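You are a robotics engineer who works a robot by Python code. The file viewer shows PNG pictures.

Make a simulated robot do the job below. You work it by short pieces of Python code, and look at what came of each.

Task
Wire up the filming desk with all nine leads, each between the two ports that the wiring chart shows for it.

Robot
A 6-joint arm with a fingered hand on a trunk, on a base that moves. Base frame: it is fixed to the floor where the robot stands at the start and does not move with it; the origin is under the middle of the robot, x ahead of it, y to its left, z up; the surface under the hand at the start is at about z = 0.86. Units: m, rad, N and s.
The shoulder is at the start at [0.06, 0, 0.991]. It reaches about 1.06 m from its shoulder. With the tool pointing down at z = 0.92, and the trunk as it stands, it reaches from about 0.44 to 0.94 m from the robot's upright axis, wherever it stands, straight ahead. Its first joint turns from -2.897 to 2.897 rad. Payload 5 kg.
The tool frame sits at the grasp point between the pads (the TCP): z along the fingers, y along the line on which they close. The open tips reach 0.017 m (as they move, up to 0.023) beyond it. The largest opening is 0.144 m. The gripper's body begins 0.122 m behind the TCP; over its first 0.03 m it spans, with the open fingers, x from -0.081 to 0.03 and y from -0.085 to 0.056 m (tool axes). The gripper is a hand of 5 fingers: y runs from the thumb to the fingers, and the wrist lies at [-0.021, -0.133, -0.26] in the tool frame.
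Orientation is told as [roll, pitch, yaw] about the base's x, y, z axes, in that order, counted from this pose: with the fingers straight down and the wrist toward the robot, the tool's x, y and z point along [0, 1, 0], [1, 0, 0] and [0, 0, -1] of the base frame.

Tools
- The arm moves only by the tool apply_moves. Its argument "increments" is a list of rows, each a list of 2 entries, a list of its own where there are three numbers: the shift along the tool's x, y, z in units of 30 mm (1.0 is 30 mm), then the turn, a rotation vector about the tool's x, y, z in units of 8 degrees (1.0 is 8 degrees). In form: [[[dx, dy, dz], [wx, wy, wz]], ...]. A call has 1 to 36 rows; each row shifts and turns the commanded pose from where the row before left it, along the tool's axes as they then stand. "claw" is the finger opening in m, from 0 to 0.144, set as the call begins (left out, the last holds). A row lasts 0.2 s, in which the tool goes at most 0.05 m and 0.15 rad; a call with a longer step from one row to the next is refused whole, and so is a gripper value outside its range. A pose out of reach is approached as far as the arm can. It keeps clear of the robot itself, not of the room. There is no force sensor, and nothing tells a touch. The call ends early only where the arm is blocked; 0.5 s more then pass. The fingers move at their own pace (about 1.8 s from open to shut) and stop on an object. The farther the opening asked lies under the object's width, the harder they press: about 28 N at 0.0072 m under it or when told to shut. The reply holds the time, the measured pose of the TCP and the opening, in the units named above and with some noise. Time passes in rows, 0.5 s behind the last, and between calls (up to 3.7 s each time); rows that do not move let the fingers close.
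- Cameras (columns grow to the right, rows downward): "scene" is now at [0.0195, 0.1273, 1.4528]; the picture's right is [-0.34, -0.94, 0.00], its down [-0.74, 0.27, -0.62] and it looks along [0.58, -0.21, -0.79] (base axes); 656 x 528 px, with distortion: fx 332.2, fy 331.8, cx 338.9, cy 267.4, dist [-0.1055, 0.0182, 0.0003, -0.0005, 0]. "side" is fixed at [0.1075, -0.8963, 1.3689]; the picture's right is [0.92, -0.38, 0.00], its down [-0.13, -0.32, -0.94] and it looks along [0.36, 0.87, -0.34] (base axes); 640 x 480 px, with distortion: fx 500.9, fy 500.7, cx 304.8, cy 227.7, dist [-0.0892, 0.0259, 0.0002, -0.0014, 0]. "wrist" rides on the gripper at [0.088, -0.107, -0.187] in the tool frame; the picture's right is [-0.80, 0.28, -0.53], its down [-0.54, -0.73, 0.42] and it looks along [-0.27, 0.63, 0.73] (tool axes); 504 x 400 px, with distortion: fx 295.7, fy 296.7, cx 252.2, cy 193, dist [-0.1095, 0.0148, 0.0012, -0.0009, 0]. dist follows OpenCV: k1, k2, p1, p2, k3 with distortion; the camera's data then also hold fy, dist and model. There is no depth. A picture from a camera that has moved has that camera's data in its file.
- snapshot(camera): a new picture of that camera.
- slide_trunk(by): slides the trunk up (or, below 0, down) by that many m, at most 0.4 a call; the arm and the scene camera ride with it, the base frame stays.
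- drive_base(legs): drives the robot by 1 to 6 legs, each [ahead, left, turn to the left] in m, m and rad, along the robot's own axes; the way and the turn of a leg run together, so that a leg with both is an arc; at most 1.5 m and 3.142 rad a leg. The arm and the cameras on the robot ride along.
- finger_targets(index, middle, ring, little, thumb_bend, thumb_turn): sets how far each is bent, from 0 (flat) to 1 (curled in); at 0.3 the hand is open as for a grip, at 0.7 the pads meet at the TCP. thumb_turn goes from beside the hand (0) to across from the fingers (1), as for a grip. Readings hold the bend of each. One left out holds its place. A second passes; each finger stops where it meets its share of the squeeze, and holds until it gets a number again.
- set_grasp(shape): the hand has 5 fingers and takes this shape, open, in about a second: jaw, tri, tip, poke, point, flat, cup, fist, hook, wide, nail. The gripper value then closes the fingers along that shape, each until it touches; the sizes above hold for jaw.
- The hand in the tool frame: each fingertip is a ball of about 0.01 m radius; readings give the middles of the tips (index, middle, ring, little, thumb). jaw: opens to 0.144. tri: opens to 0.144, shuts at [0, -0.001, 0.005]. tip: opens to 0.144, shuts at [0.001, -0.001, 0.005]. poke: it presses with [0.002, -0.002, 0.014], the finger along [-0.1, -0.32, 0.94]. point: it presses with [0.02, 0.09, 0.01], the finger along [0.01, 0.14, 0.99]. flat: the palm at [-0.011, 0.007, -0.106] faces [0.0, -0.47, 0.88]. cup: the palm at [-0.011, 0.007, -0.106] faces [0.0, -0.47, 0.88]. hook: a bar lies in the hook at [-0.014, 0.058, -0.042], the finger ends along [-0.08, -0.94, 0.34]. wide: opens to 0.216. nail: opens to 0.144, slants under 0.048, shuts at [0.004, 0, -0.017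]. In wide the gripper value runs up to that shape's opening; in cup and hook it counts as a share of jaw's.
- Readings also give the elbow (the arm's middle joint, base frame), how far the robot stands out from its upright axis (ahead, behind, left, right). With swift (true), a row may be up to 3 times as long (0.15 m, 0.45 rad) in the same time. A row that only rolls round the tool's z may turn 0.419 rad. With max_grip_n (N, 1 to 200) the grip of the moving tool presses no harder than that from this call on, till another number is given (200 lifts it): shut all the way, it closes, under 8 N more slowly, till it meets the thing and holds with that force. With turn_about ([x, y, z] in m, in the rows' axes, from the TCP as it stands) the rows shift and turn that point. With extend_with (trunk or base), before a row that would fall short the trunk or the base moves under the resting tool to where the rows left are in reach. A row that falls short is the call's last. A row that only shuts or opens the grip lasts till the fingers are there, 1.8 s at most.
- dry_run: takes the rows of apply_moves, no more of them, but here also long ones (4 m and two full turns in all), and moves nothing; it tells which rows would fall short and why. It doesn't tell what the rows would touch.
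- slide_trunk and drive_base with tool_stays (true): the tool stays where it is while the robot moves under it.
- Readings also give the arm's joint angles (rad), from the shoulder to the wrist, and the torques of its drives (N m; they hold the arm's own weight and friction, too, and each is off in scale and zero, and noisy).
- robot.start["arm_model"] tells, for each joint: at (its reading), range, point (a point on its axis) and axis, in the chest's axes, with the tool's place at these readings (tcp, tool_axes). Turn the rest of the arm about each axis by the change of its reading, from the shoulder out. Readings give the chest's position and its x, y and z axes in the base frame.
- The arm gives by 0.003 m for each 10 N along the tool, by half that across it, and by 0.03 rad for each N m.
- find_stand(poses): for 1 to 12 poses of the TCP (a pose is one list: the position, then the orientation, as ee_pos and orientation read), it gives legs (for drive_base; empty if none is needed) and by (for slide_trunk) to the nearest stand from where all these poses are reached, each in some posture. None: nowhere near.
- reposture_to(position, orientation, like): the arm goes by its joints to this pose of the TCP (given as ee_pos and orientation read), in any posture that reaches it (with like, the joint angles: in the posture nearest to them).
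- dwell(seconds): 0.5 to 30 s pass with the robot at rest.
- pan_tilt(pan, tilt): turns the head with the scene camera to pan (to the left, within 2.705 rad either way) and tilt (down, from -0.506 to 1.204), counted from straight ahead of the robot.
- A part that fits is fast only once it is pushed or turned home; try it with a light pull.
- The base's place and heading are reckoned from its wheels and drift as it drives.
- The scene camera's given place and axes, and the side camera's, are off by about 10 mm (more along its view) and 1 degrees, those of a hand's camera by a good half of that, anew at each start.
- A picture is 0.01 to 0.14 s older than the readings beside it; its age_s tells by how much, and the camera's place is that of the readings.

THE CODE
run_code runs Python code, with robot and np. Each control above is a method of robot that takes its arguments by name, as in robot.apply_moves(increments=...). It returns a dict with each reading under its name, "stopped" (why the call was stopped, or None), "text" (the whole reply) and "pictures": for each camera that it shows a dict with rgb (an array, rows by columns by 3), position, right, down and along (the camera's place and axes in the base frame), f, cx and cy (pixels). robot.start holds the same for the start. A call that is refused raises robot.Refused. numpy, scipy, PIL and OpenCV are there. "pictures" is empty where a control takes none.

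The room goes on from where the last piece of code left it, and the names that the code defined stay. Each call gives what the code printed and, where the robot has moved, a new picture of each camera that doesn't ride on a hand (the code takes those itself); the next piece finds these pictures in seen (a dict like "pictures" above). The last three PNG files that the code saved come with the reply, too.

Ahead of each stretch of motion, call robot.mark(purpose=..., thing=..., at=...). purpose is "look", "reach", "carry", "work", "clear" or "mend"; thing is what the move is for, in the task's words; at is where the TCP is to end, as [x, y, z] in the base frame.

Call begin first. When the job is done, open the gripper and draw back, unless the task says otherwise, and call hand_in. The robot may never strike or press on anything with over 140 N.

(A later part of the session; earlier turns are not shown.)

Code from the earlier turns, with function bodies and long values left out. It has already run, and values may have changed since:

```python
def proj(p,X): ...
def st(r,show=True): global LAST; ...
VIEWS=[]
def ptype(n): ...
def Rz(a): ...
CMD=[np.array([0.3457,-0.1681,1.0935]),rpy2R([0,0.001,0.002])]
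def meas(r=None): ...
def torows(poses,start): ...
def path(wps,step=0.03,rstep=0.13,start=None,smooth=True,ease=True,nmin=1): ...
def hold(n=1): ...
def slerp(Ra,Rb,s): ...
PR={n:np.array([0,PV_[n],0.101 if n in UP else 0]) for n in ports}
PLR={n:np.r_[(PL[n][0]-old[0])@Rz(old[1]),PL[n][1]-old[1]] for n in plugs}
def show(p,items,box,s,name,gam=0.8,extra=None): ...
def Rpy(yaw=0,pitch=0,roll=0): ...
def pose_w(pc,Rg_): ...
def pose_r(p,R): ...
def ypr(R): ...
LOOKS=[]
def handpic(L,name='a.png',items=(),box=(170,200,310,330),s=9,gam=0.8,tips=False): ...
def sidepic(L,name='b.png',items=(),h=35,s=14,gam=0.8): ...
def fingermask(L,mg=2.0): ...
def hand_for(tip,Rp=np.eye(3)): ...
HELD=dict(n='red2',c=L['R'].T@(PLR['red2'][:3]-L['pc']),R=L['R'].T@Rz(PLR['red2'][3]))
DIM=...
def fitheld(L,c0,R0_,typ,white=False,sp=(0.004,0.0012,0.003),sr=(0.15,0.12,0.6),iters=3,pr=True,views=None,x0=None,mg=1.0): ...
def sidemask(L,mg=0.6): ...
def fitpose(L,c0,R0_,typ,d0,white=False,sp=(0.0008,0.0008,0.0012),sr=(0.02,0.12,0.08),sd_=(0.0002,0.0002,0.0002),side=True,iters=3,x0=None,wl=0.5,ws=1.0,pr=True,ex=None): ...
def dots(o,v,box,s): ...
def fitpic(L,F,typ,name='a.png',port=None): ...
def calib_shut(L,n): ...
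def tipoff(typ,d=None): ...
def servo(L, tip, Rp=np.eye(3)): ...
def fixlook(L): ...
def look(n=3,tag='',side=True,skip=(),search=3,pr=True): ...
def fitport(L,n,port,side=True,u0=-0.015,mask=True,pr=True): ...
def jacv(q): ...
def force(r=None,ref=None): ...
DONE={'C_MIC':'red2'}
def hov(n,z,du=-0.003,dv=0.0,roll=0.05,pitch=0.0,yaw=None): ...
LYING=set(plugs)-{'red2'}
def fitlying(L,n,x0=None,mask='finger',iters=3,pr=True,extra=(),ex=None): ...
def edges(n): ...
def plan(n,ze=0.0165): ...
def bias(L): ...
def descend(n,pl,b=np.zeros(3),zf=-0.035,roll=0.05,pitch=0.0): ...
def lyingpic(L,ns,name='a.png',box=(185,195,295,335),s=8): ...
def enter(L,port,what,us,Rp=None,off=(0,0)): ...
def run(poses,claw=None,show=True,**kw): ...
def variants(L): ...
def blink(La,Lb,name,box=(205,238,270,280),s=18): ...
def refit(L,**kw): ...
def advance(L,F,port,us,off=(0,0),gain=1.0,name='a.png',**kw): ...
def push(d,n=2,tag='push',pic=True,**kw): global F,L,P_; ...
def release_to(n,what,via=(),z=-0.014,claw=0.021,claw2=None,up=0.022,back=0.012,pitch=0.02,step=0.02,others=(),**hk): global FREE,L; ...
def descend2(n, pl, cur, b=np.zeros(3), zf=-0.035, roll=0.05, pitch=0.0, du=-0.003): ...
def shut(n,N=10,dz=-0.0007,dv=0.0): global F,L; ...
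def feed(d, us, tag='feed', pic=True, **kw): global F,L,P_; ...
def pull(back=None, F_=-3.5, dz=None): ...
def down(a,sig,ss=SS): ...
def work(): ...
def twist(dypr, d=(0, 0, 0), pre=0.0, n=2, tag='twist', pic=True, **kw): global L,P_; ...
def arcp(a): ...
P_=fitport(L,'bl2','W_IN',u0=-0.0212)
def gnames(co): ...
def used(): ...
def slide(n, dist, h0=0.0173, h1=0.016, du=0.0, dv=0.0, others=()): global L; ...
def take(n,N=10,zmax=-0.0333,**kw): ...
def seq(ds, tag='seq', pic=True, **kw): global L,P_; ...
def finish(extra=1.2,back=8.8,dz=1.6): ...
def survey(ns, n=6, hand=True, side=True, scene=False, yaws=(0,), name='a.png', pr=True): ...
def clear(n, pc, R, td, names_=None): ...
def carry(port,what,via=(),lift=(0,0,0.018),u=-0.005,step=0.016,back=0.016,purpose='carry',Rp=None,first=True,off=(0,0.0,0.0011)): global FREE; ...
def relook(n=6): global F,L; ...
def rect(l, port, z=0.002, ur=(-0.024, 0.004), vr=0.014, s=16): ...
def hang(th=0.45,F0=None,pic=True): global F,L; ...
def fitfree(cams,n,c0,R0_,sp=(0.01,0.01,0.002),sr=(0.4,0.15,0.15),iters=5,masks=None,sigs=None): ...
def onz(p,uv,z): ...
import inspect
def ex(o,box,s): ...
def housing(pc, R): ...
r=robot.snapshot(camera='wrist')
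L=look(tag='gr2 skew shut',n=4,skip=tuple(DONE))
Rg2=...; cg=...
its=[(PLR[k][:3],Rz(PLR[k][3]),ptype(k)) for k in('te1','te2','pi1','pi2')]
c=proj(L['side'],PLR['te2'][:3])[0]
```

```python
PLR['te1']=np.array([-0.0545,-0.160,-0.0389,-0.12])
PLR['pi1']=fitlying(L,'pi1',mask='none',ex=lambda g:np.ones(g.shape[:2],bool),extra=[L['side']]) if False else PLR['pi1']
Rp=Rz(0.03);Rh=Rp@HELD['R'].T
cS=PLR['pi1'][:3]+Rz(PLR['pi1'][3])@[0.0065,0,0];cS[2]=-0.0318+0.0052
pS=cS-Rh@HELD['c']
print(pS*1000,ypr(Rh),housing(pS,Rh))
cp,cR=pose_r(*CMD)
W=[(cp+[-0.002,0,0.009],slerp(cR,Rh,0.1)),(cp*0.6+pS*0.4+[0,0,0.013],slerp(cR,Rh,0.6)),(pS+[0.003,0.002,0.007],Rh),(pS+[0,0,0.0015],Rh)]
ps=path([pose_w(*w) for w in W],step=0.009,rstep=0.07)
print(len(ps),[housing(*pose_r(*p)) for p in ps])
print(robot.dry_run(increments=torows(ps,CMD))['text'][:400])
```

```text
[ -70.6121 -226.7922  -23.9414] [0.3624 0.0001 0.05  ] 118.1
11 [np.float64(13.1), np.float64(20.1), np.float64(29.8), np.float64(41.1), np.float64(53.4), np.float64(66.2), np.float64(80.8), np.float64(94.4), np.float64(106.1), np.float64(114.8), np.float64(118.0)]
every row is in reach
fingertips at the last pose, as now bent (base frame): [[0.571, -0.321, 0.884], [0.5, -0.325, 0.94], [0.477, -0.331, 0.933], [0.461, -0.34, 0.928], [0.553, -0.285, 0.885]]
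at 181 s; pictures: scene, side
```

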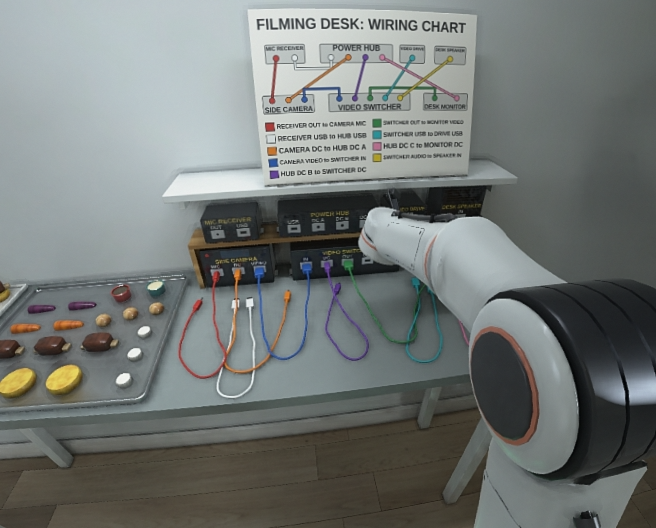

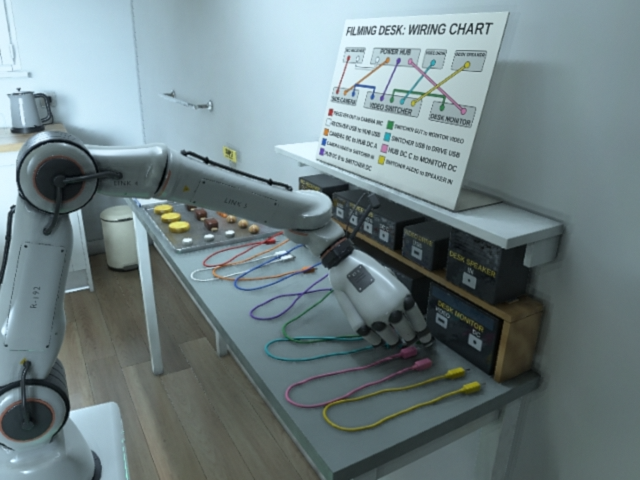

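```python
robot.mark(purpose='mend',thing='rest the green plug on the pink one to grip it deeper',at=pose_w(pS,Rh)[0].tolist())
run(ps,show=False);FREE=LAST
L=look(tag='gr2 over pink',n=4,skip=tuple(DONE));print(force(),(L['tips']*1000).round(1).tolist())
cg,Rg2=fitfree([L['cam']],'gr2',L['pc']+L['R']@HELD['c'],L['R']@HELD['R'],sp=(0.003,0.002,0.0008),sr=(0.2,0.1,0.05),iters=5,masks=[fingermask(L,1.0)])
print('tips in plug frame',(((L['tips']-cg)@Rg2)*1000).round(1).tolist())
its=[(cg,Rg2,'vid')]+[(PLR[k][:3],Rz(PLR[k][3]),ptype(k)) for k in('te1','te2','pi1','pi2')]
handpic(L,'a.png',items=its,box=(185,205,315,375),s=7,tips=True)
sidepic(L,'b.png',items=its,h=45,s=12,gam=0.7)
```

```text
look gr2 over pink 4 ports; pinch [ -70.9 -228.4  -23.3] ypr [ 0.368 -0.001  0.053] | vs cmd [-0.3 -1.6 -0.9] [0.005 0.    0.003] tipdist 40.0
[0. 0. 0.] [[-63.6, -246.6, -22.8], [-76.0, -208.6, -21.8]]
gr2 c [ -67.  -227.3  -26. ] ypr [ 0.1  -0.01  0.02] sd [0.44 0.35 0.72 0.02 0.04 0.03] cost/n 0.7
tips in plug frame [[1.4, -19.5, 3.6], [-7.1, 19.6, 3.9]]
at 184 s; pictures: scene, side, a.png, b.png
```

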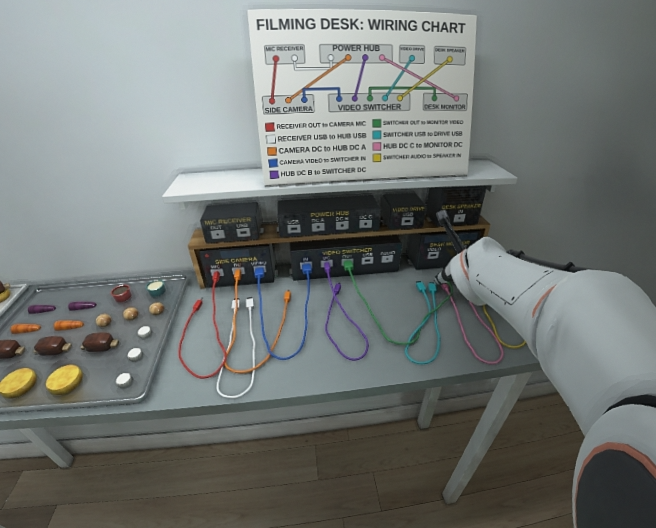

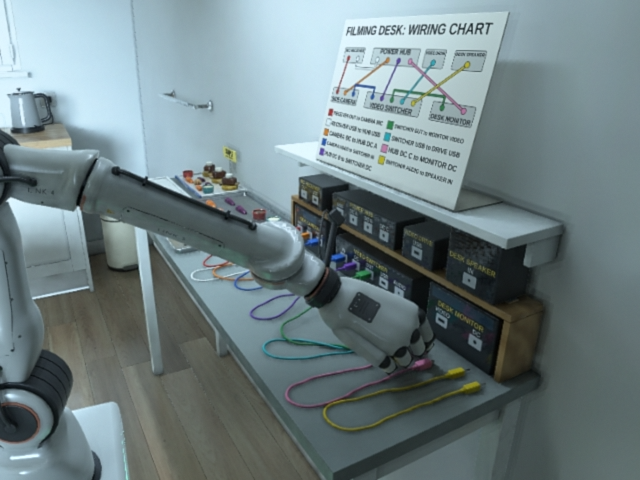

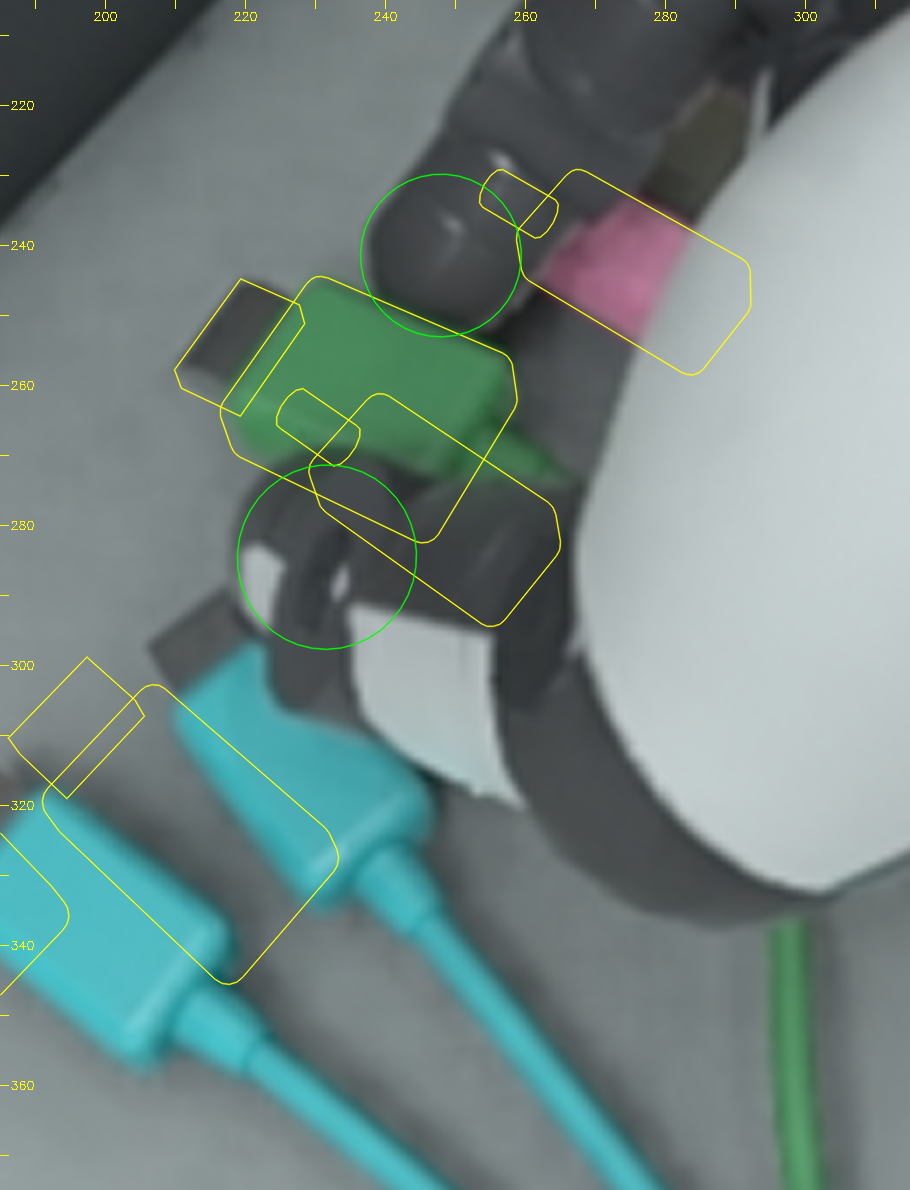

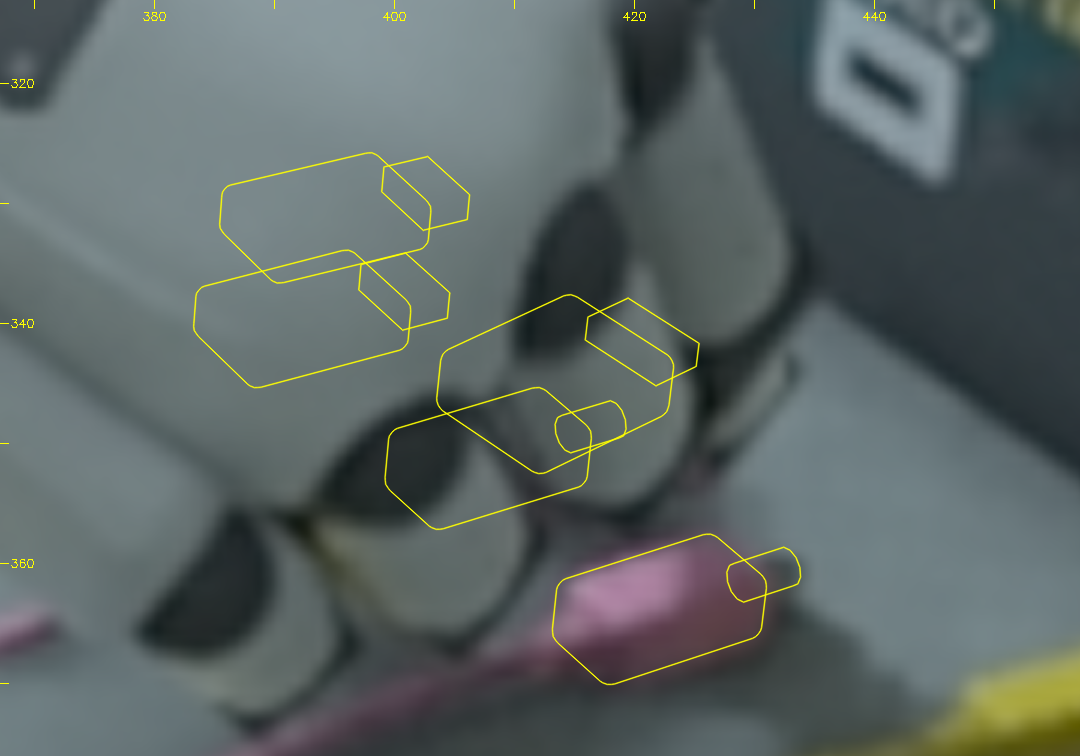

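```python
HELD.update(c=L['R'].T@(cg-L['pc']),R=L['R'].T@Rg2)
PLR['te2']=fitlying(L,'te2',x0=np.array([-0.076,-0.195,-0.0389,-0.25]),mask='hand',iters=5)
PLR['te1']=fitlying(L,'te1',x0=np.array([-0.070,-0.167,-0.0389,-0.15]),mask='none',iters=5)
its=[(cg,Rg2,'vid')]+[(PLR[k][:3],Rz(PLR[k][3]),ptype(k)) for k in('te1','te2','pi1','pi2')]
handpic(L,'a.png',items=its,box=(160,215,345,400),s=6,tips=True)
for y in(0.36,0.15,0.0):
    print(y,clear('gr2',np.array([-0.0709,-0.2284,-0.0275]),Rpy(y,0,0.05),0.039,['te1','te2','pi2','pi1']))
S=survey((),scene=True);c=proj(S['scene'],cg)[0];show(S['scene'],[],(c[0]-80,c[1]-40,c[0]+50,c[1]+90),8,'b.png',0.8)
```

```text
lying te2 [ -81.2 -192.6  -38.9] -0.285 moved [-5.19  2.37 -0.04] cost/n 2.1
lying te1 [ -73.7 -166.7  -38.9] -0.002 moved [-3.68  0.33  0.15] cost/n 2.2
0.36 {'index-pi2': np.float64(1.3), 'thumb-te2': np.float64(-0.1), 'thumb-pi1': np.float64(-1.9)}
0.15 {'index-pi2': np.float64(0.7), 'thumb-te2': np.float64(-1.2), 'thumb-pi1': np.float64(-1.0)}
0.0 {'index-pi2': np.float64(0.6), 'thumb-te2': np.float64(-1.3), 'thumb-pi1': np.float64(-0.8)}
at 184 s; pictures: a.png, b.png
```

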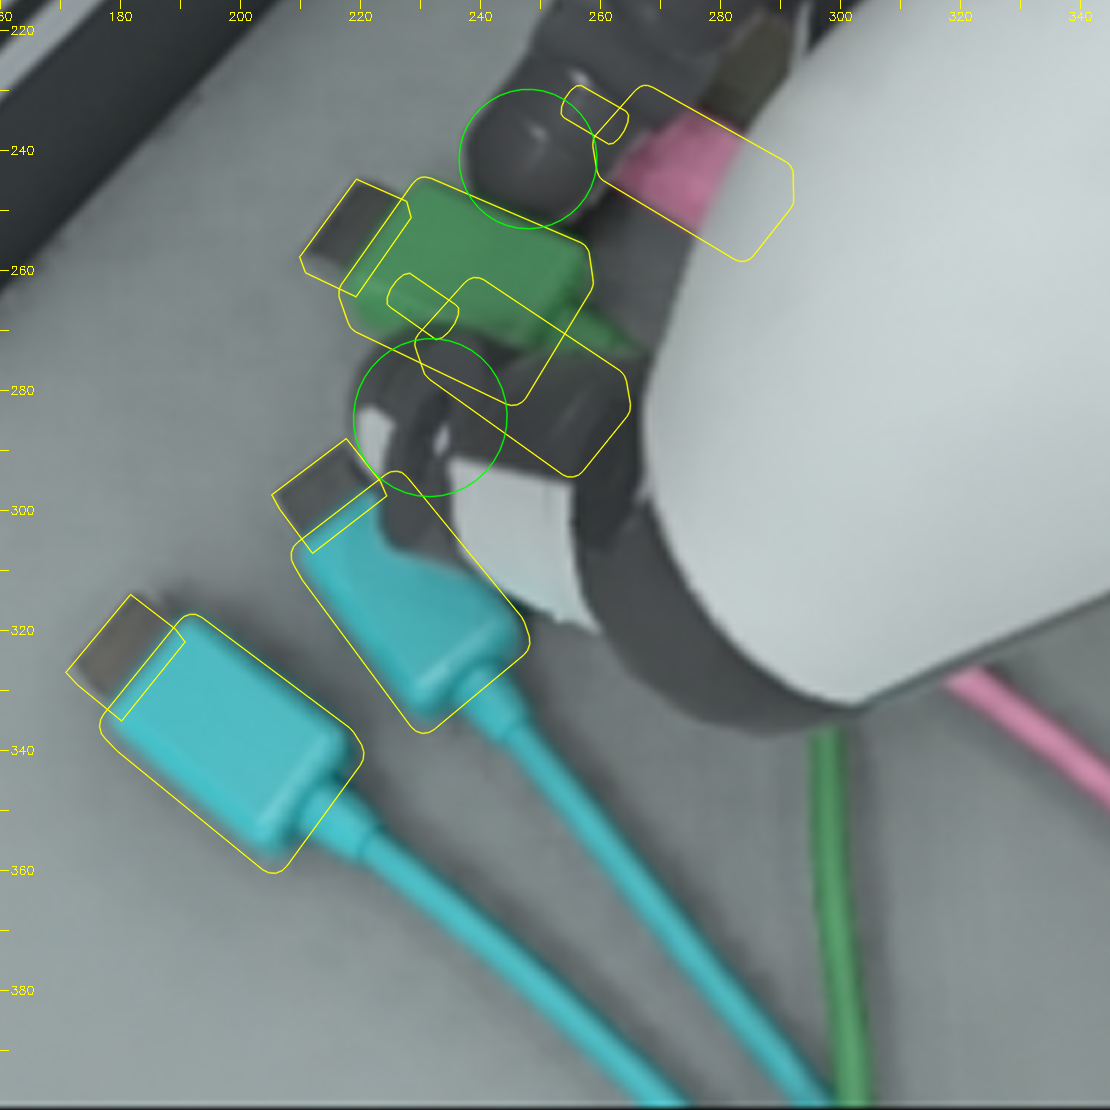

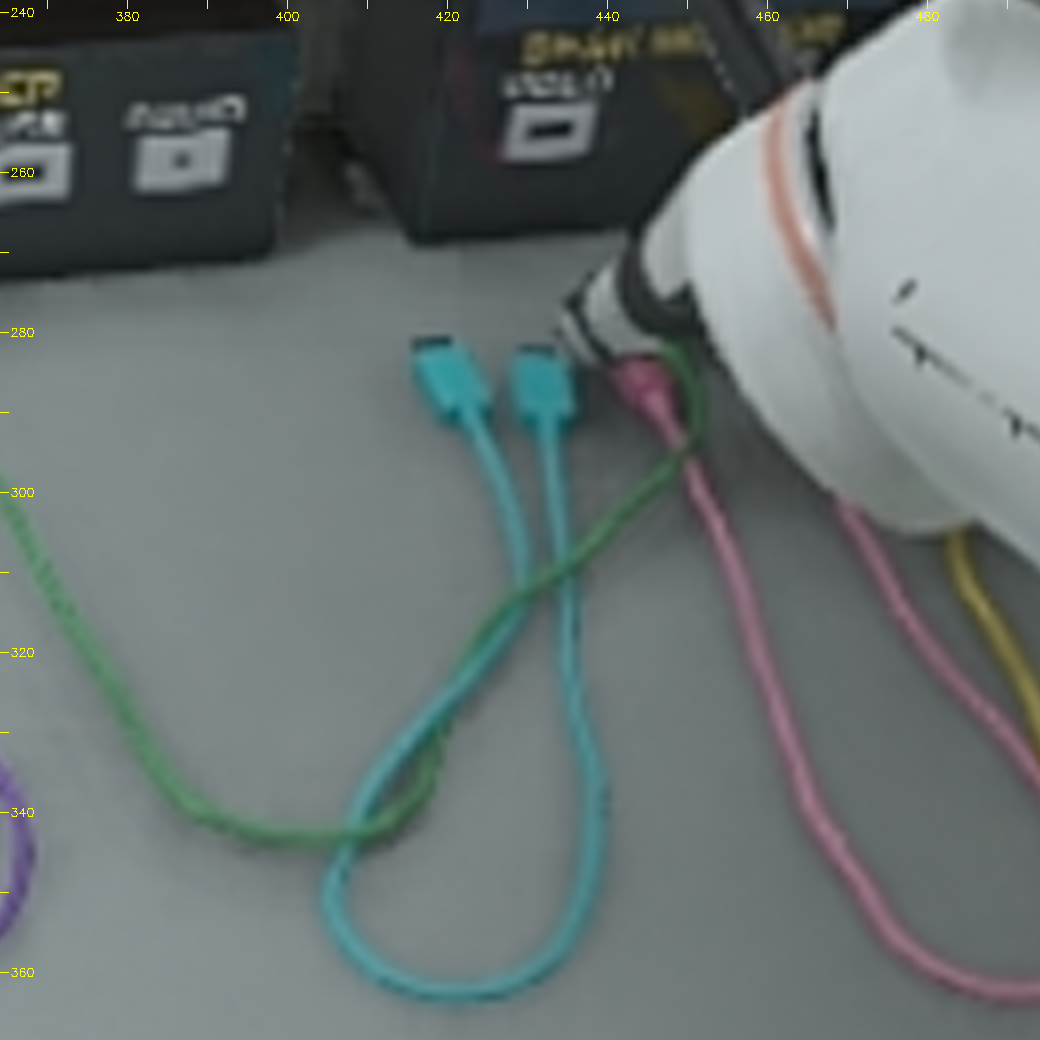

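```python
cp,cR=pose_r(*CMD)
ps=[pose_w(cp+np.array([du,dv,dz])/1000,Rpy(y,0.0,r_)) for du,dv,dz,y,r_ in((0,0.8,-1.5,0.362,0.05),(0,1.0,-3,0.35,0.05),(0,1,-4.2,0.27,0.047),(-0.2,1,-5.2,0.19,0.044),(-0.4,1,-6.2,0.12,0.04),(-0.5,1,-6.9,0.08,0.04),(-0.5,1,-7.1,0.07,0.04))]
run(ps,show=False)
L=look(tag='gr2 pressed',n=4,skip=tuple(DONE));print(force(),(L['tips']*1000).round(1).tolist())
cg,Rg2=fitfree([L['cam']],'gr2',np.array([-0.067,-0.2265,-0.0266]),Rz(0.05),sp=(0.003,0.003,0.0006),sr=(0.2,0.05,0.03),iters=5,masks=[fingermask(L,1.0)])
print('tips in plug frame',(((L['tips']-cg)@Rg2)*1000).round(1).tolist())
its=[(cg,Rg2,'vid')]
handpic(L,'a.png',items=its,box=(190,215,290,315),s=10,tips=True)
sidepic(L,'b.png',items=its,h=45,s=12,gam=0.7)
```

```text
look gr2 pressed 3 ports; pinch [ -71.1 -227.7  -26.5] ypr [ 0.075 -0.001  0.035] | vs cmd [ 0.1 -1.9  3.1] [ 0.005 -0.001 -0.005] tipdist 37.3
[-4.  -1.  -2.2] [[-69.0, -246.8, -25.5], [-72.2, -209.7, -24.7]]
gr2 c [ -67.5 -227.9  -26.5] ypr [ 0.02  -0.012  0.012] sd [0.28 0.37 0.56 0.02 0.03 0.02] cost/n 0.5
tips in plug frame [[-1.9, -18.9, 1.2], [-4.3, 18.3, 1.7]]
at 185 s; pictures: scene, side, a.png, b.png
```

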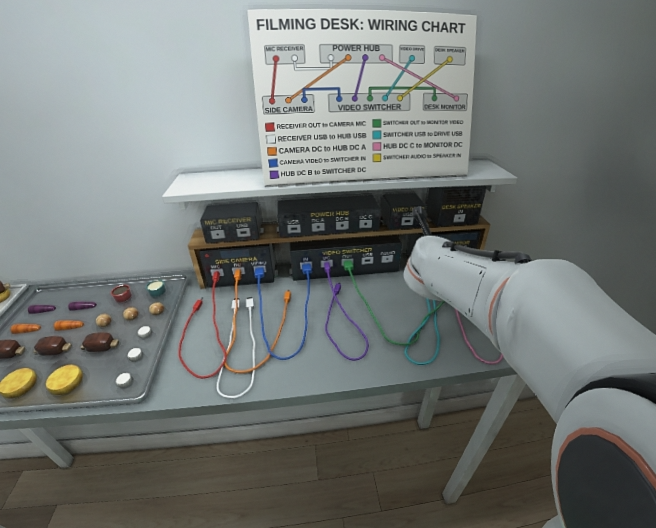

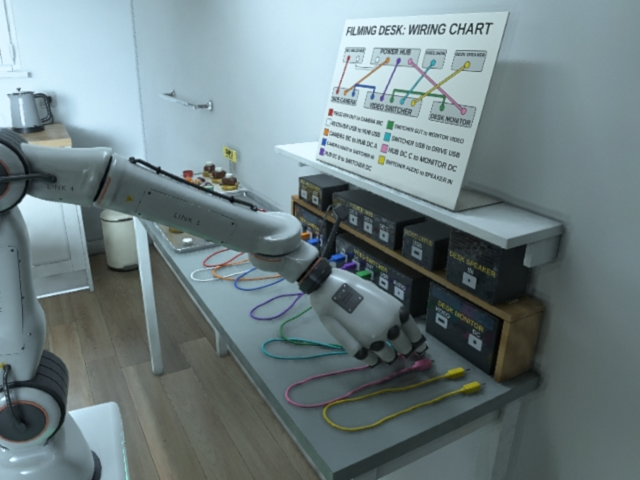

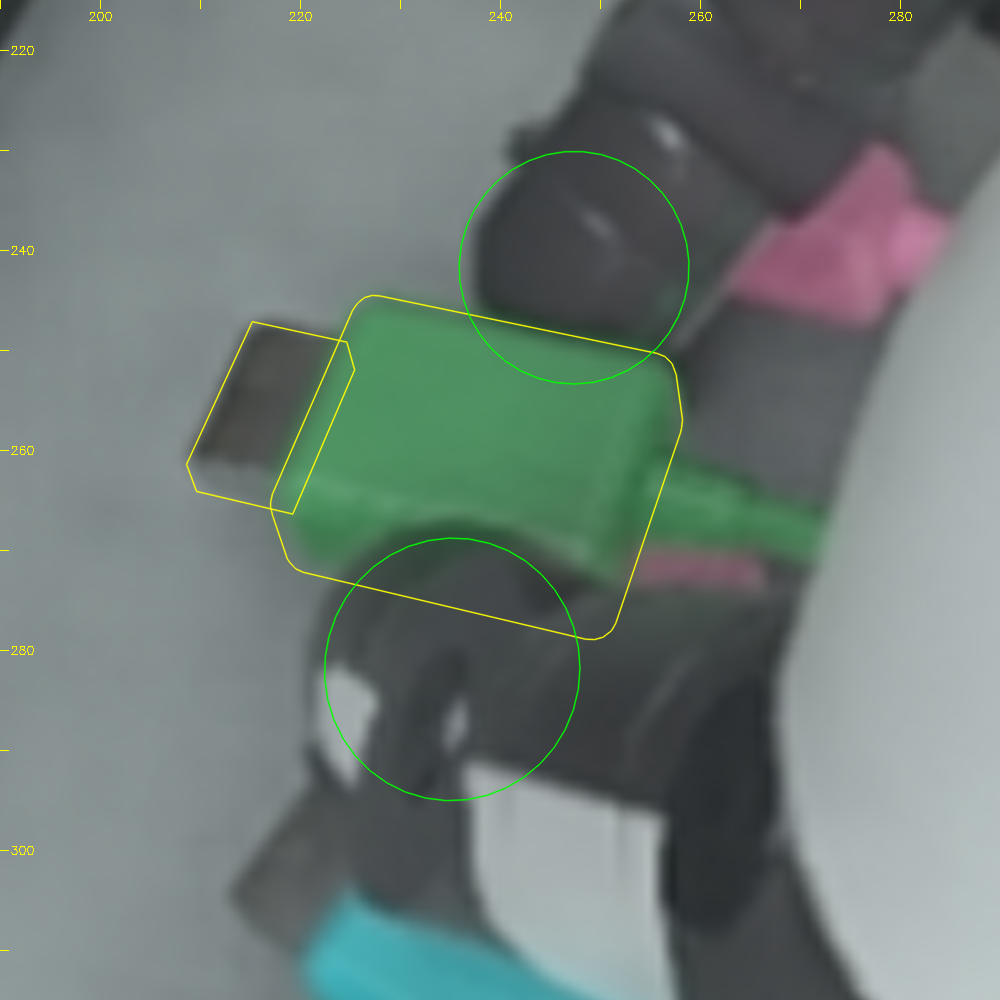

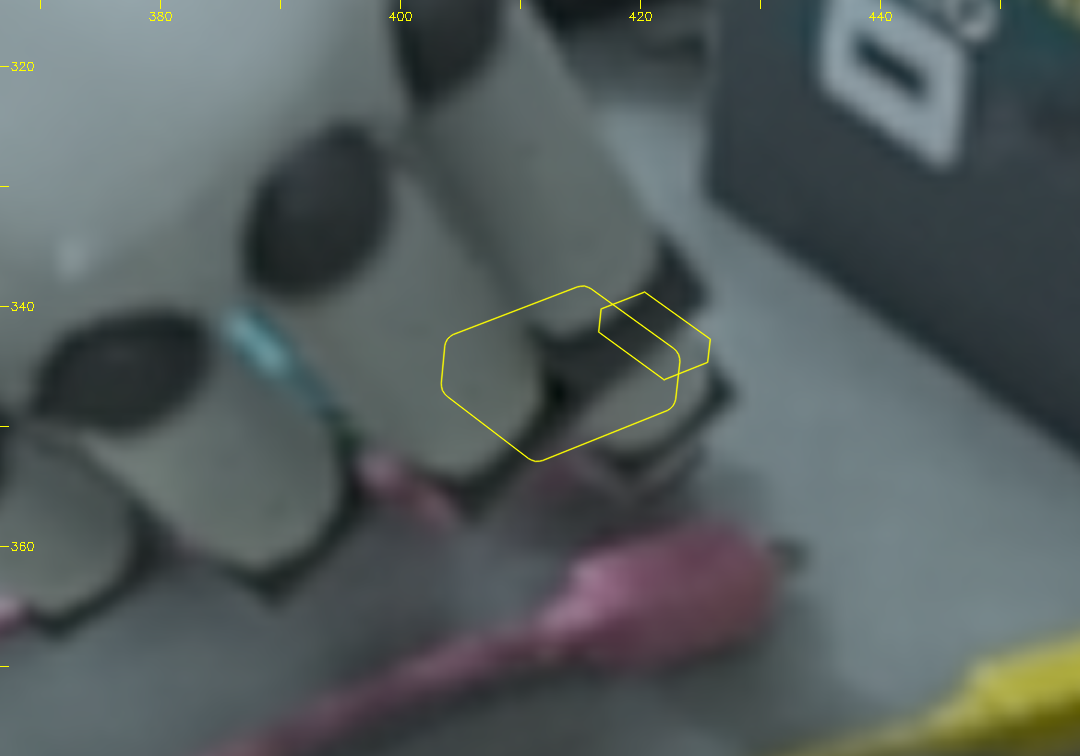

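```python
cp,cR=pose_r(*CMD)
run([pose_w(cp+[0,0,dz/1000],Rpy(y,0,0.04)) for dz,y in((-1.0,0.05),(-1.2,0.04),(0.8,0.04),(2.2,0.04))],show=False)
L=look(tag='gr2 eased',n=4,skip=tuple(DONE));print(force(),(L['tips']*1000).round(1).tolist())
F=fitpose(L,np.array([-0.0675,-0.2279,-0.0266]),Rz(0.02),'vid',DIM['vid'],sp=(0.004,0.004,0.0003),sr=(0.1,0.01,0.02),sd_=(0.001,0.0007,0.0002),side=False)
n='gr2';HELD.clear();HELD.update(n=n,c=L['R'].T@(F['c']-L['pc']),R=L['R'].T@F['R'],d=F['d']);HELD['c0']=HELD['c'];HELD['R0']=HELD['R'];print('in hand',(HELD['c']*1000).round(1),ypr(HELD['R']).round(3))
print('tips in plug frame',(((L['tips']-F['c'])@F['R'])*1000).round(1).tolist())
handpic(L,'a.png',items=[(F['c'],F['R'],'vid')],box=(190,215,290,315),s=10,tips=True)
```

```text
look gr2 eased 3 ports; pinch [ -70.7 -227.3  -26.5] ypr [ 0.041 -0.     0.042] | vs cmd [ 0.4 -1.5  0.8] [ 0.001 -0.     0.002] tipdist 37.3
[-4.3 -0.1  1.9] [[-69.3, -246.5, -25.7], [-71.3, -209.2, -24.6]]
fit c [ -67.4 -227.8  -26.6] ypr [-0.014 -0.002  0.003] TIP [ -45.2 -228.1  -26.5] d [0.1 0.1 0. ] [-0.034 -0.002  0.003] [ 0.1 -0.8 -0.1] cost 12.2 sd [0.25 0.27 0.3  0.01 0.01 0.02]
in hand [ 3.3 -0.7 -0. ] [-0.055 -0.004 -0.038]
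tips in plug frame [[-1.7, -18.7, 0.9], [-4.2, 18.5, 1.9]]
at 186 s; pictures: scene, side, a.png
```

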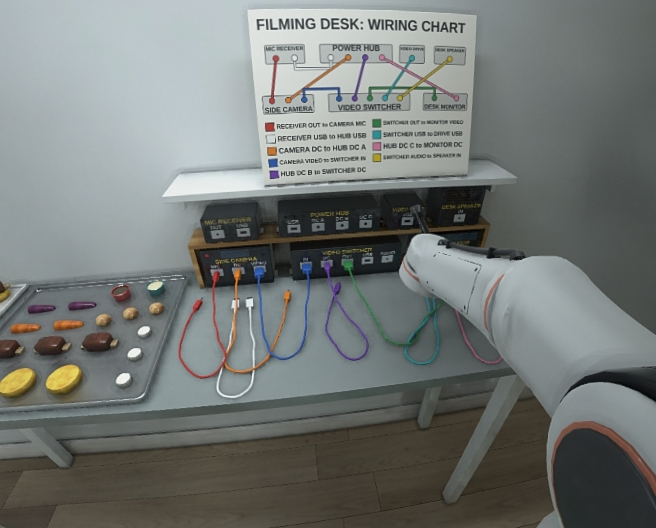

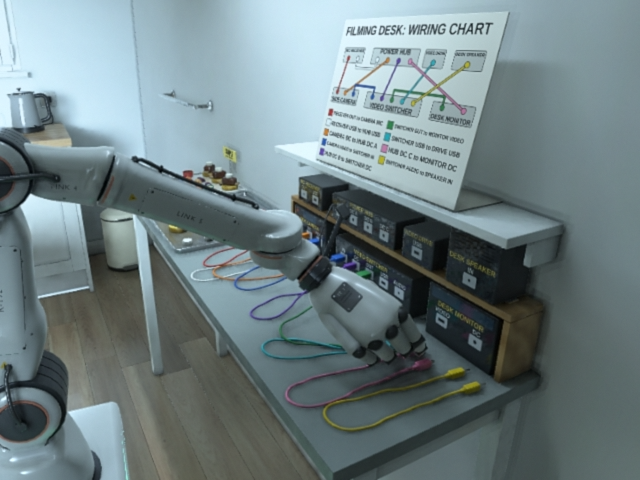

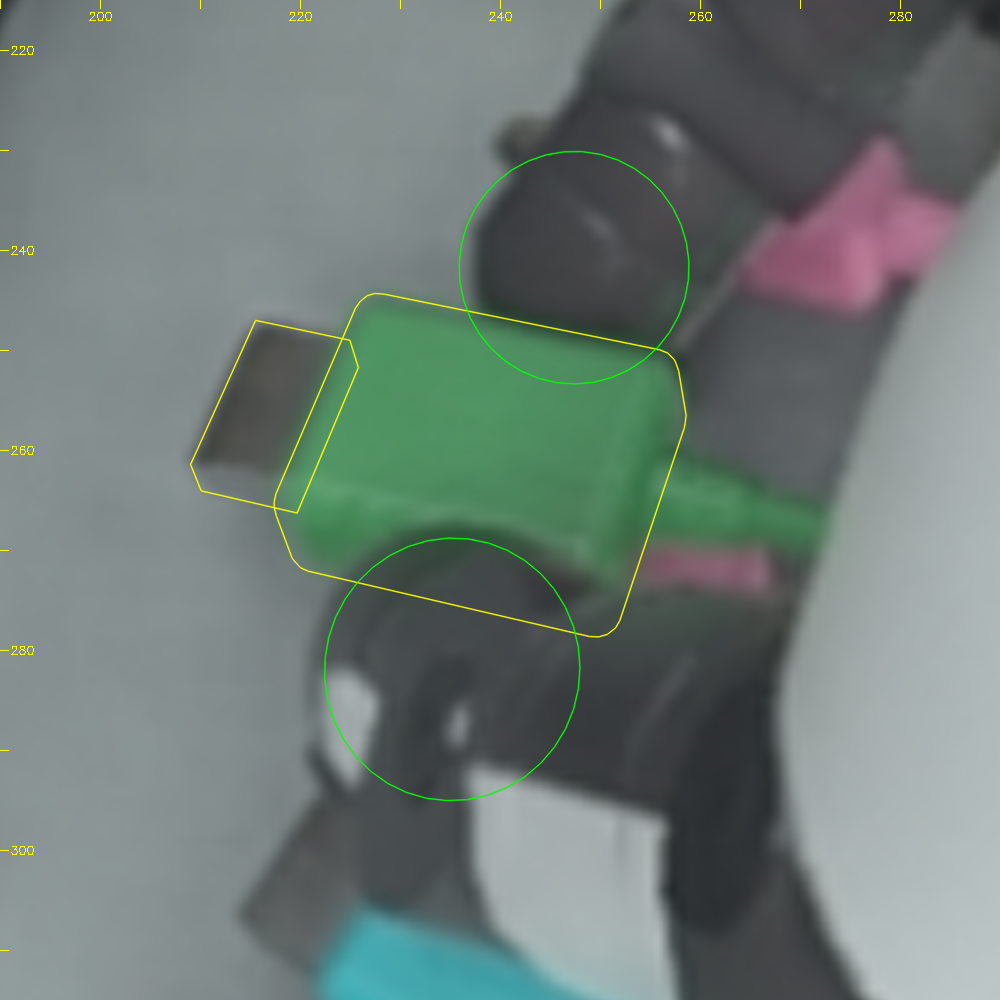

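```python
def carry(port,what,via=(),lift=(0,0,0.018),u=-0.005,step=0.016,back=0.016,purpose='carry',Rp=None,first=True,off=(0,0.0,0.0011),N=None,rstep=0.13):
    global FREE
    LYING.discard(HELD['n']);pc,Rh=hand_for(PR[port]+[u,0,0],np.eye(3) if Rp is None else Rp);c0=pose_r(*CMD);lift=np.array(lift,float)
    pc=pc+off
    robot.mark(purpose=purpose,thing=what,at=pose_w(pc,Rh)[0].tolist())
    fs=[pose_w(c0[0]+lift*z/lift[2],c0[1]) for z in(0.003,0.009)] if first else []
    mid=[(np.array(p),slerp(c0[1],Rh,(i+1)/(len(via)+1))) for i,p in enumerate(via)]
    ps=fs+path(([pose_w(c0[0]+lift,c0[1])] if first else [])+[pose_w(*m) for m in mid]+[pose_w(pc-[back,0,0],Rh)],step=step,rstep=rstep,start=fs[-1] if first else CMD)
    ps+=[pose_w(pc-[back*f,0,0],Rh) for f in(0.65,0.35,0.13,0)]
    hg=min(housing(*pose_r(*p)) for p in ps);print('rows',len(ps),'camera gap',hg);assert hg>2
    kw={} if N is None else dict(claw=0.0,max_grip_n=N)
    for i in range(0,len(ps),36): run(ps[i:i+36],show=False,**kw)
    FREE=LAST
    L=look(tag=HELD['n']+' pre',n=5,skip=tuple(DONE)+(port,));print(list(VIEWS[L['i']]['ob']));F=refit(L);fitpic(L,F,ptype(HELD['n']),port=port)
    print('in hand',(HELD['c']*1000).round(1),ypr(HELD['R']).round(3),'tip by table calibration',((L['pc']+L['R']@(HELD['c0']+HELD['R0']@tipoff(ptype(HELD['n'])))-PR[port])*1000).round(1),'tip by picture',((F['tip']-PR[port])*1000).round(1))
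    return L,F
CUR=('gr2','M_VID')
L,F=carry('M_VID','green lead to the monitor VIDEO port',lift=(0.004,0,0.014),Rp=Rpy(-0.02,0,0.003),N=22,step=0.013,back=0.013,off=(0,0.0005,0.0009))
print(PR['M_VID']*1000,(L['tips']*1000).round(1))
```

```text
rows 10 camera gap 44.2
look gr2 pre 3 ports; pinch [ -30.6 -219.5   -0.1] ypr [0.039 0.002 0.042] | vs cmd [-0.1 -1.  -1. ] [0.004 0.    0.001] tipdist 37.7
['D_USB', 'S_IN', 'M_DC']
fit c [ -27.3 -219.9   -1.2] ypr [-0.015  0.012 -0.004] TIP [  -5.2 -220.3   -1.5] d [ 0.   0.2 -1.1] [ 0.001  0.011 -0.008] [-0.2 -0.  -0. ] cost 13.1 sd [0.32 0.27 0.61 0.01 0.03 0.05]
in hand [ 3.3 -0.6 -1.1] [-0.054  0.008 -0.047] tip by table calibration [-5.1 -0.4 -0.1] tip by picture [-5.2 -0.3 -1.5]
[   0. -220.    0.] [[ -29.2 -238.7    0.7]
 [ -31.9 -201.2    1.7]]
at 189 s; pictures: scene, side, a.png
```

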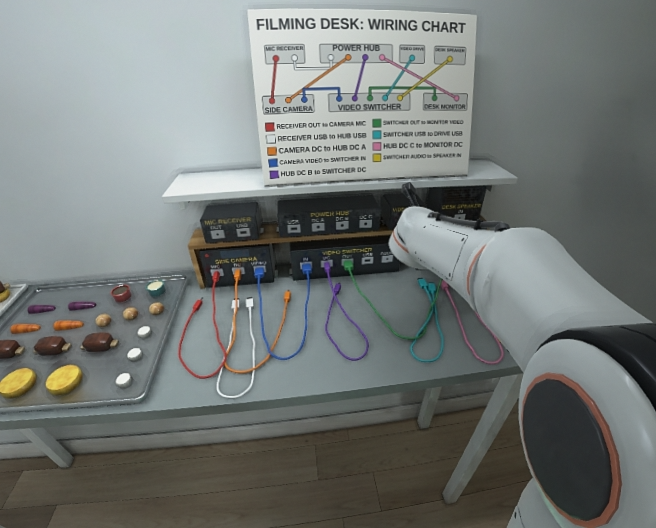

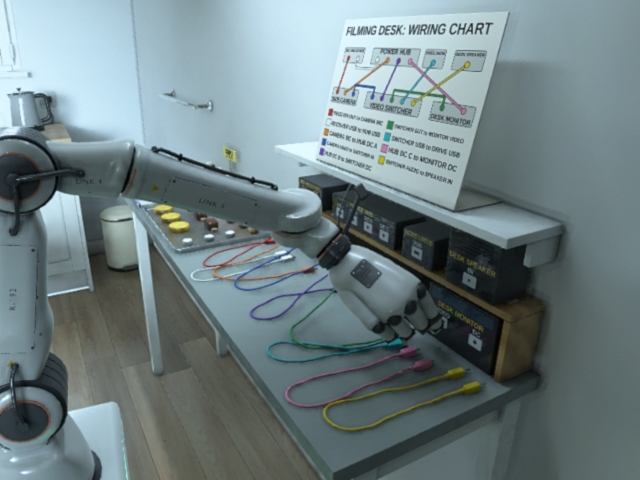

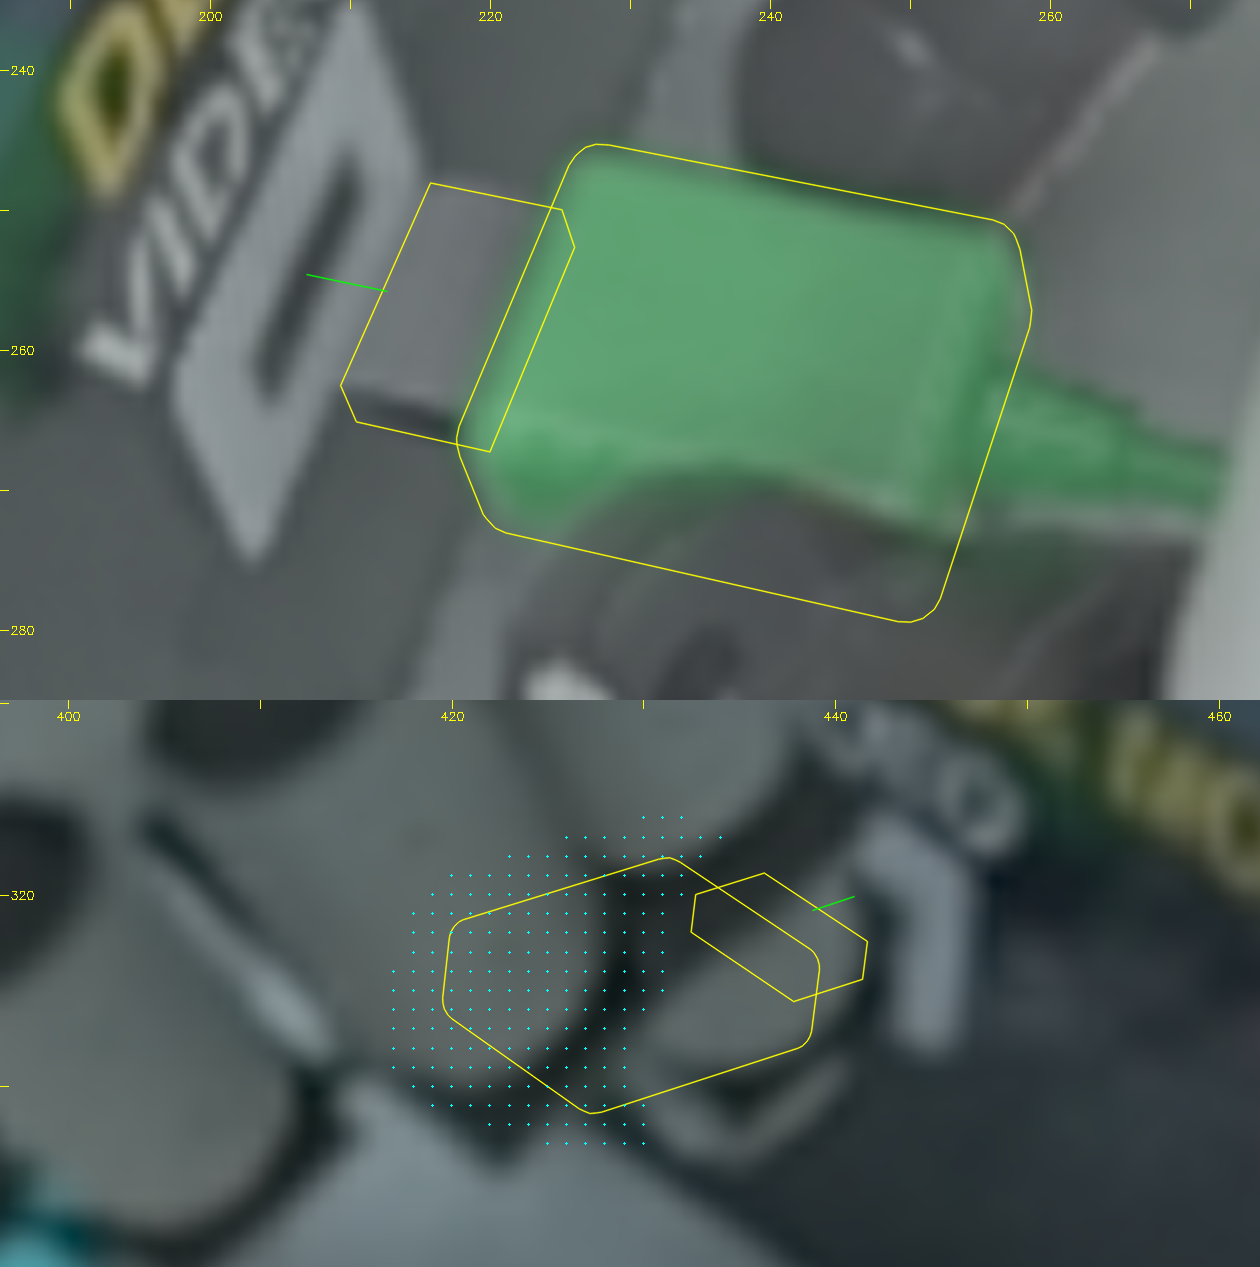

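```python
F=refit(L,side=False)
print('tips in plug frame',(((L['tips']-F['c'])@F['R'])*1000).round(1).tolist())
pt={'bl1':'C_VID','bl2':'W_IN','gr1':'W_OUT','pu2':'W_DC','or1':'C_DC'}
for i,l in enumerate(LOOKS):
    n=l['tag'][:3]
    if n in pt and l['tag'][4:] in('push','pull'):
        t=(l['tips']-PR[pt[n]])*1000;print(i,l['tag'],t.round(1).tolist(),'mid v',t[:,1].mean().round(2),'pinch',((l['pc']-PR[pt[n]])*1000).round(1),ypr(l['R']).round(3))
```

```text
fit c [ -27.3 -219.9   -1.2] ypr [-0.015  0.011 -0.005] TIP [  -5.2 -220.3   -1.5] d [ 0.   0.2 -1.1] [ 0.001  0.011 -0.009] [-0.2 -0.  -0. ] cost 12.5 sd [0.33 0.27 0.62 0.01 0.03 0.05]
tips in plug frame [[-1.7, -18.8, 1.8], [-5.0, 18.7, 3.0]]
42 or1 push [[-22.2, -15.0, 5.5], [-19.8, 13.7, 5.9]] mid v -0.68 pinch [-21.5  -0.3   4.4] [-0.034  0.038  0.052]
43 or1 push [[-20.6, -15.0, 4.7], [-18.1, 13.7, 5.1]] mid v -0.69 pinch [-19.8  -0.4   3.6] [-0.036  0.04   0.052]
44 or1 push [[-17.0, -15.0, 4.3], [-14.6, 13.7, 4.7]] mid v -0.67 pinch [-16.3  -0.3   3.2] [-0.035  0.036  0.051]
45 or1 push [[-15.3, -15.5, 5.1], [-12.9, 13.2, 5.5]] mid v -1.14 pinch [-14.6  -0.8   4. ] [-0.035  0.037  0.053]
46 or1 push [[-14.4, -15.6, 4.9], [-11.9, 13.1, 5.3]] mid v -1.25 pinch [-13.6  -0.9   3.8] [-0.038  0.041  0.052]
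47 or1 pull [[-15.8, -13.1, 4.9], [-14.2, 13.9, 6.2]] mid v 0.42 pinch [-16.6  -0.2   3.7] [-0.031  0.035  0.05 ]
55 bl1 push [[-21.8, -17.7, 3.4], [-21.5, 16.5, 5.6]] mid v -0.63 pinch [-22.8  -1.    4.4] [-0.015  0.001  0.076]
56 bl1 push [[-21.2, -18.2, 4.8], [-20.0, 16.8, 6.7]] mid v -0.71 pinch [-21.3  -0.7   5.5] [-0.017  0.002  0.077]
57 bl1 push [[-19.2, -17.8, 4.6], [-17.7, 17.2, 7.0]] mid v -0.32 pinch [-19.3  -0.3   5.4] [-0.017  0.003  0.078]
58 bl1 push [[-13.4, -17.7, 5.3], [-14.3, 15.8, 7.3]] mid v -0.98 pinch [-13.5  -0.2   6.1] [-0.018  0.002  0.078]
59 bl1 push [[-13.2, -17.5, 5.4], [-14.1, 16.0, 7.4]] mid v -0.78 pinch [-13.2   0.    6.2] [-0.018  0.001  0.079]
60 bl1 pull [[-15.3, -17.5, 6.4], [-15.2, 16.8, 6.7]] mid v -0.33 pinch [-15.3  -0.1   6. ] [-0.014 -0.002  0.076]
68 bl2 push [[-23.5, -17.6, 6.1], [-23.7, 17.2, 6.2]] mid v -0.21 pinch [-23.2  -0.3   5.8] [0.009 0.01  0.078]
69 bl2 push [[-22.5, -17.2, 5.7], [-23.5, 16.0, 5.4]] mid v -0.58 pinch [-22.1   0.1   5.4] [0.006 0.012 0.08 ]
71 bl2 push [[-21.7, -17.4, 5.7], [-22.0, 16.2, 7.5]] mid v -0.64 pinch [-21.1  -0.1   6.2] [-0.005  0.014  0.122]
78 bl2 push [[-20.8, -18.6, -0.1], [-19.2, 18.2, -0.8]] mid v -0.18 pinch [-19.7   0.7  -0.8] [-0.047  0.014  0.045]
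79 bl2 push [[-14.9, -18.6, 0.8], [-14.4, 17.1, -0.5]] mid v -0.76 pinch [-13.8   0.7   0.1] [-0.049  0.016  0.046]
80 bl2 push [[-14.5, -18.3, 1.0], [-13.9, 17.4, -0.6]] mid v -0.41 pinch [-13.3   1.    0.1] [-0.053  0.013  0.037]
81 bl2 pull [[-15.9, -18.8, 0.9], [-14.4, 18.2, -0.3]] mid v -0.31 pinch [-14.7   0.5  -0. ] [-0.049  0.008  0.036]
88 pu2 push [[-22.5, -15.2, 4.2], [-22.8, 13.2, 6.0]] mid v -0.98 pinch [-23.    0.1   4.5] [-0.023  0.007  0.095]
89 pu2 push [[-15.3, -15.1, 4.5], [-16.7, 12.4, 5.9]] mid v -1.34 pinch [-16.9   0.3   4.2] [-0.026  0.007  0.095]
90 pu2 push [[-14.7, -14.8, 4.7], [-16.2, 12.7, 6.1]] mid v -1.03 pinch [-16.4   0.6   4.5] [-0.026  0.008  0.096]
91 pu2 pull [[-17.7, -13.2, 4.1], [-17.1, 13.8, 7.0]] mid v 0.31 pinch [-18.7   1.3   4.2] [-0.02   0.004  0.096]
98 gr1 push [[-25.2, -18.5, 3.1], [-22.1, 17.7, 4.9]] mid v -0.41 pinch [-23.1   0.9   3.4] [-0.062  0.007  0.097]
99 gr1 push [[-23.3, -18.3, 4.7], [-21.0, 17.2, 6.4]] mid v -0.55 pinch [-21.1   1.1   5.1] [-0.064  0.009  0.1  ]
100 gr1 push [[-21.4, -19.1, 3.0], [-21.9, 15.3, 4.8]] mid v -1.92 pinch [-20.8   0.4   3.9] [-0.066  0.012  0.095]
102 gr1 push [[-21.9, -16.7, 5.5], [-18.8, 17.7, 7.3]] mid v 0.5 pinch [-20.4   1.9   5.7] [-0.066  0.013  0.094]
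103 gr1 push [[-16.6, -17.0, 5.3], [-14.6, 18.0, 7.5]] mid v 0.52 pinch [-14.7   2.    5.9] [-0.066  0.015  0.095]
104 gr1 pull [[-16.6, -17.0, 6.5], [-15.4, 16.5, 6.8]] mid v -0.23 pinch [-15.7   0.9   6.2] [-0.062  0.009  0.093]
at 189 s; pictures: none, as the robot has not moved
```

```python
def feed(d,us,tag='feed',pic=True,side=True,**kw):
    # d: sideways and upward correction in mm; us: forward steps in mm from the present command
    global L,F,P_
    cp,cR=pose_r(*CMD)
    run([pose_w(cp+np.array([u,d[0],d[1]])/1000,cR) for u in us],show=False,**kw)
    L=look(tag=CUR[0]+' '+tag,n=4,skip=tuple(DONE)+(CUR[1],));print('force',force(),'cmd',(L['cmd'][0]*1000).round(1))
    F=refit(L,sp=(0.002,0.0003,0.0012),side=side);P_=F;print('tip',((F['tip']-PR[CUR[1]])*1000).round(1),'tips',((L['tips']-PR[CUR[1]])*1000).round(1).tolist())
    if pic: fitpic(L,F,ptype(CUR[0]),port=CUR[1])
feed((0.2,1.5),(1.5,3.5,5.2,6.2),side=False)
```

```text
look gr2 feed 3 ports; pinch [ -24.7 -220.     1.2] ypr [0.039 0.003 0.043] | vs cmd [-0.4 -1.7 -1.3] [0.004 0.001 0.001] tipdist 37.7
force [ 2.2 -0.2  0.4] cmd [ -24.3 -218.3    2.5]
fit c [ -21.8 -220.4    0.1] ypr [-0.016  0.037  0.003] TIP [   0.3 -220.8   -0.7] d [-0.2  0.1 -0.9] [-0.     0.036 -0.002] [-0.2 -0.  -0. ] cost 11.3 sd [0.36 0.28 0.63 0.01 0.03 0.05]
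tip [ 0.3 -0.8 -0.7] tips [[-23.4, -19.2, 2.0], [-26.1, 18.4, 3.0]]
at 190 s; pictures: scene, side, a.png
```

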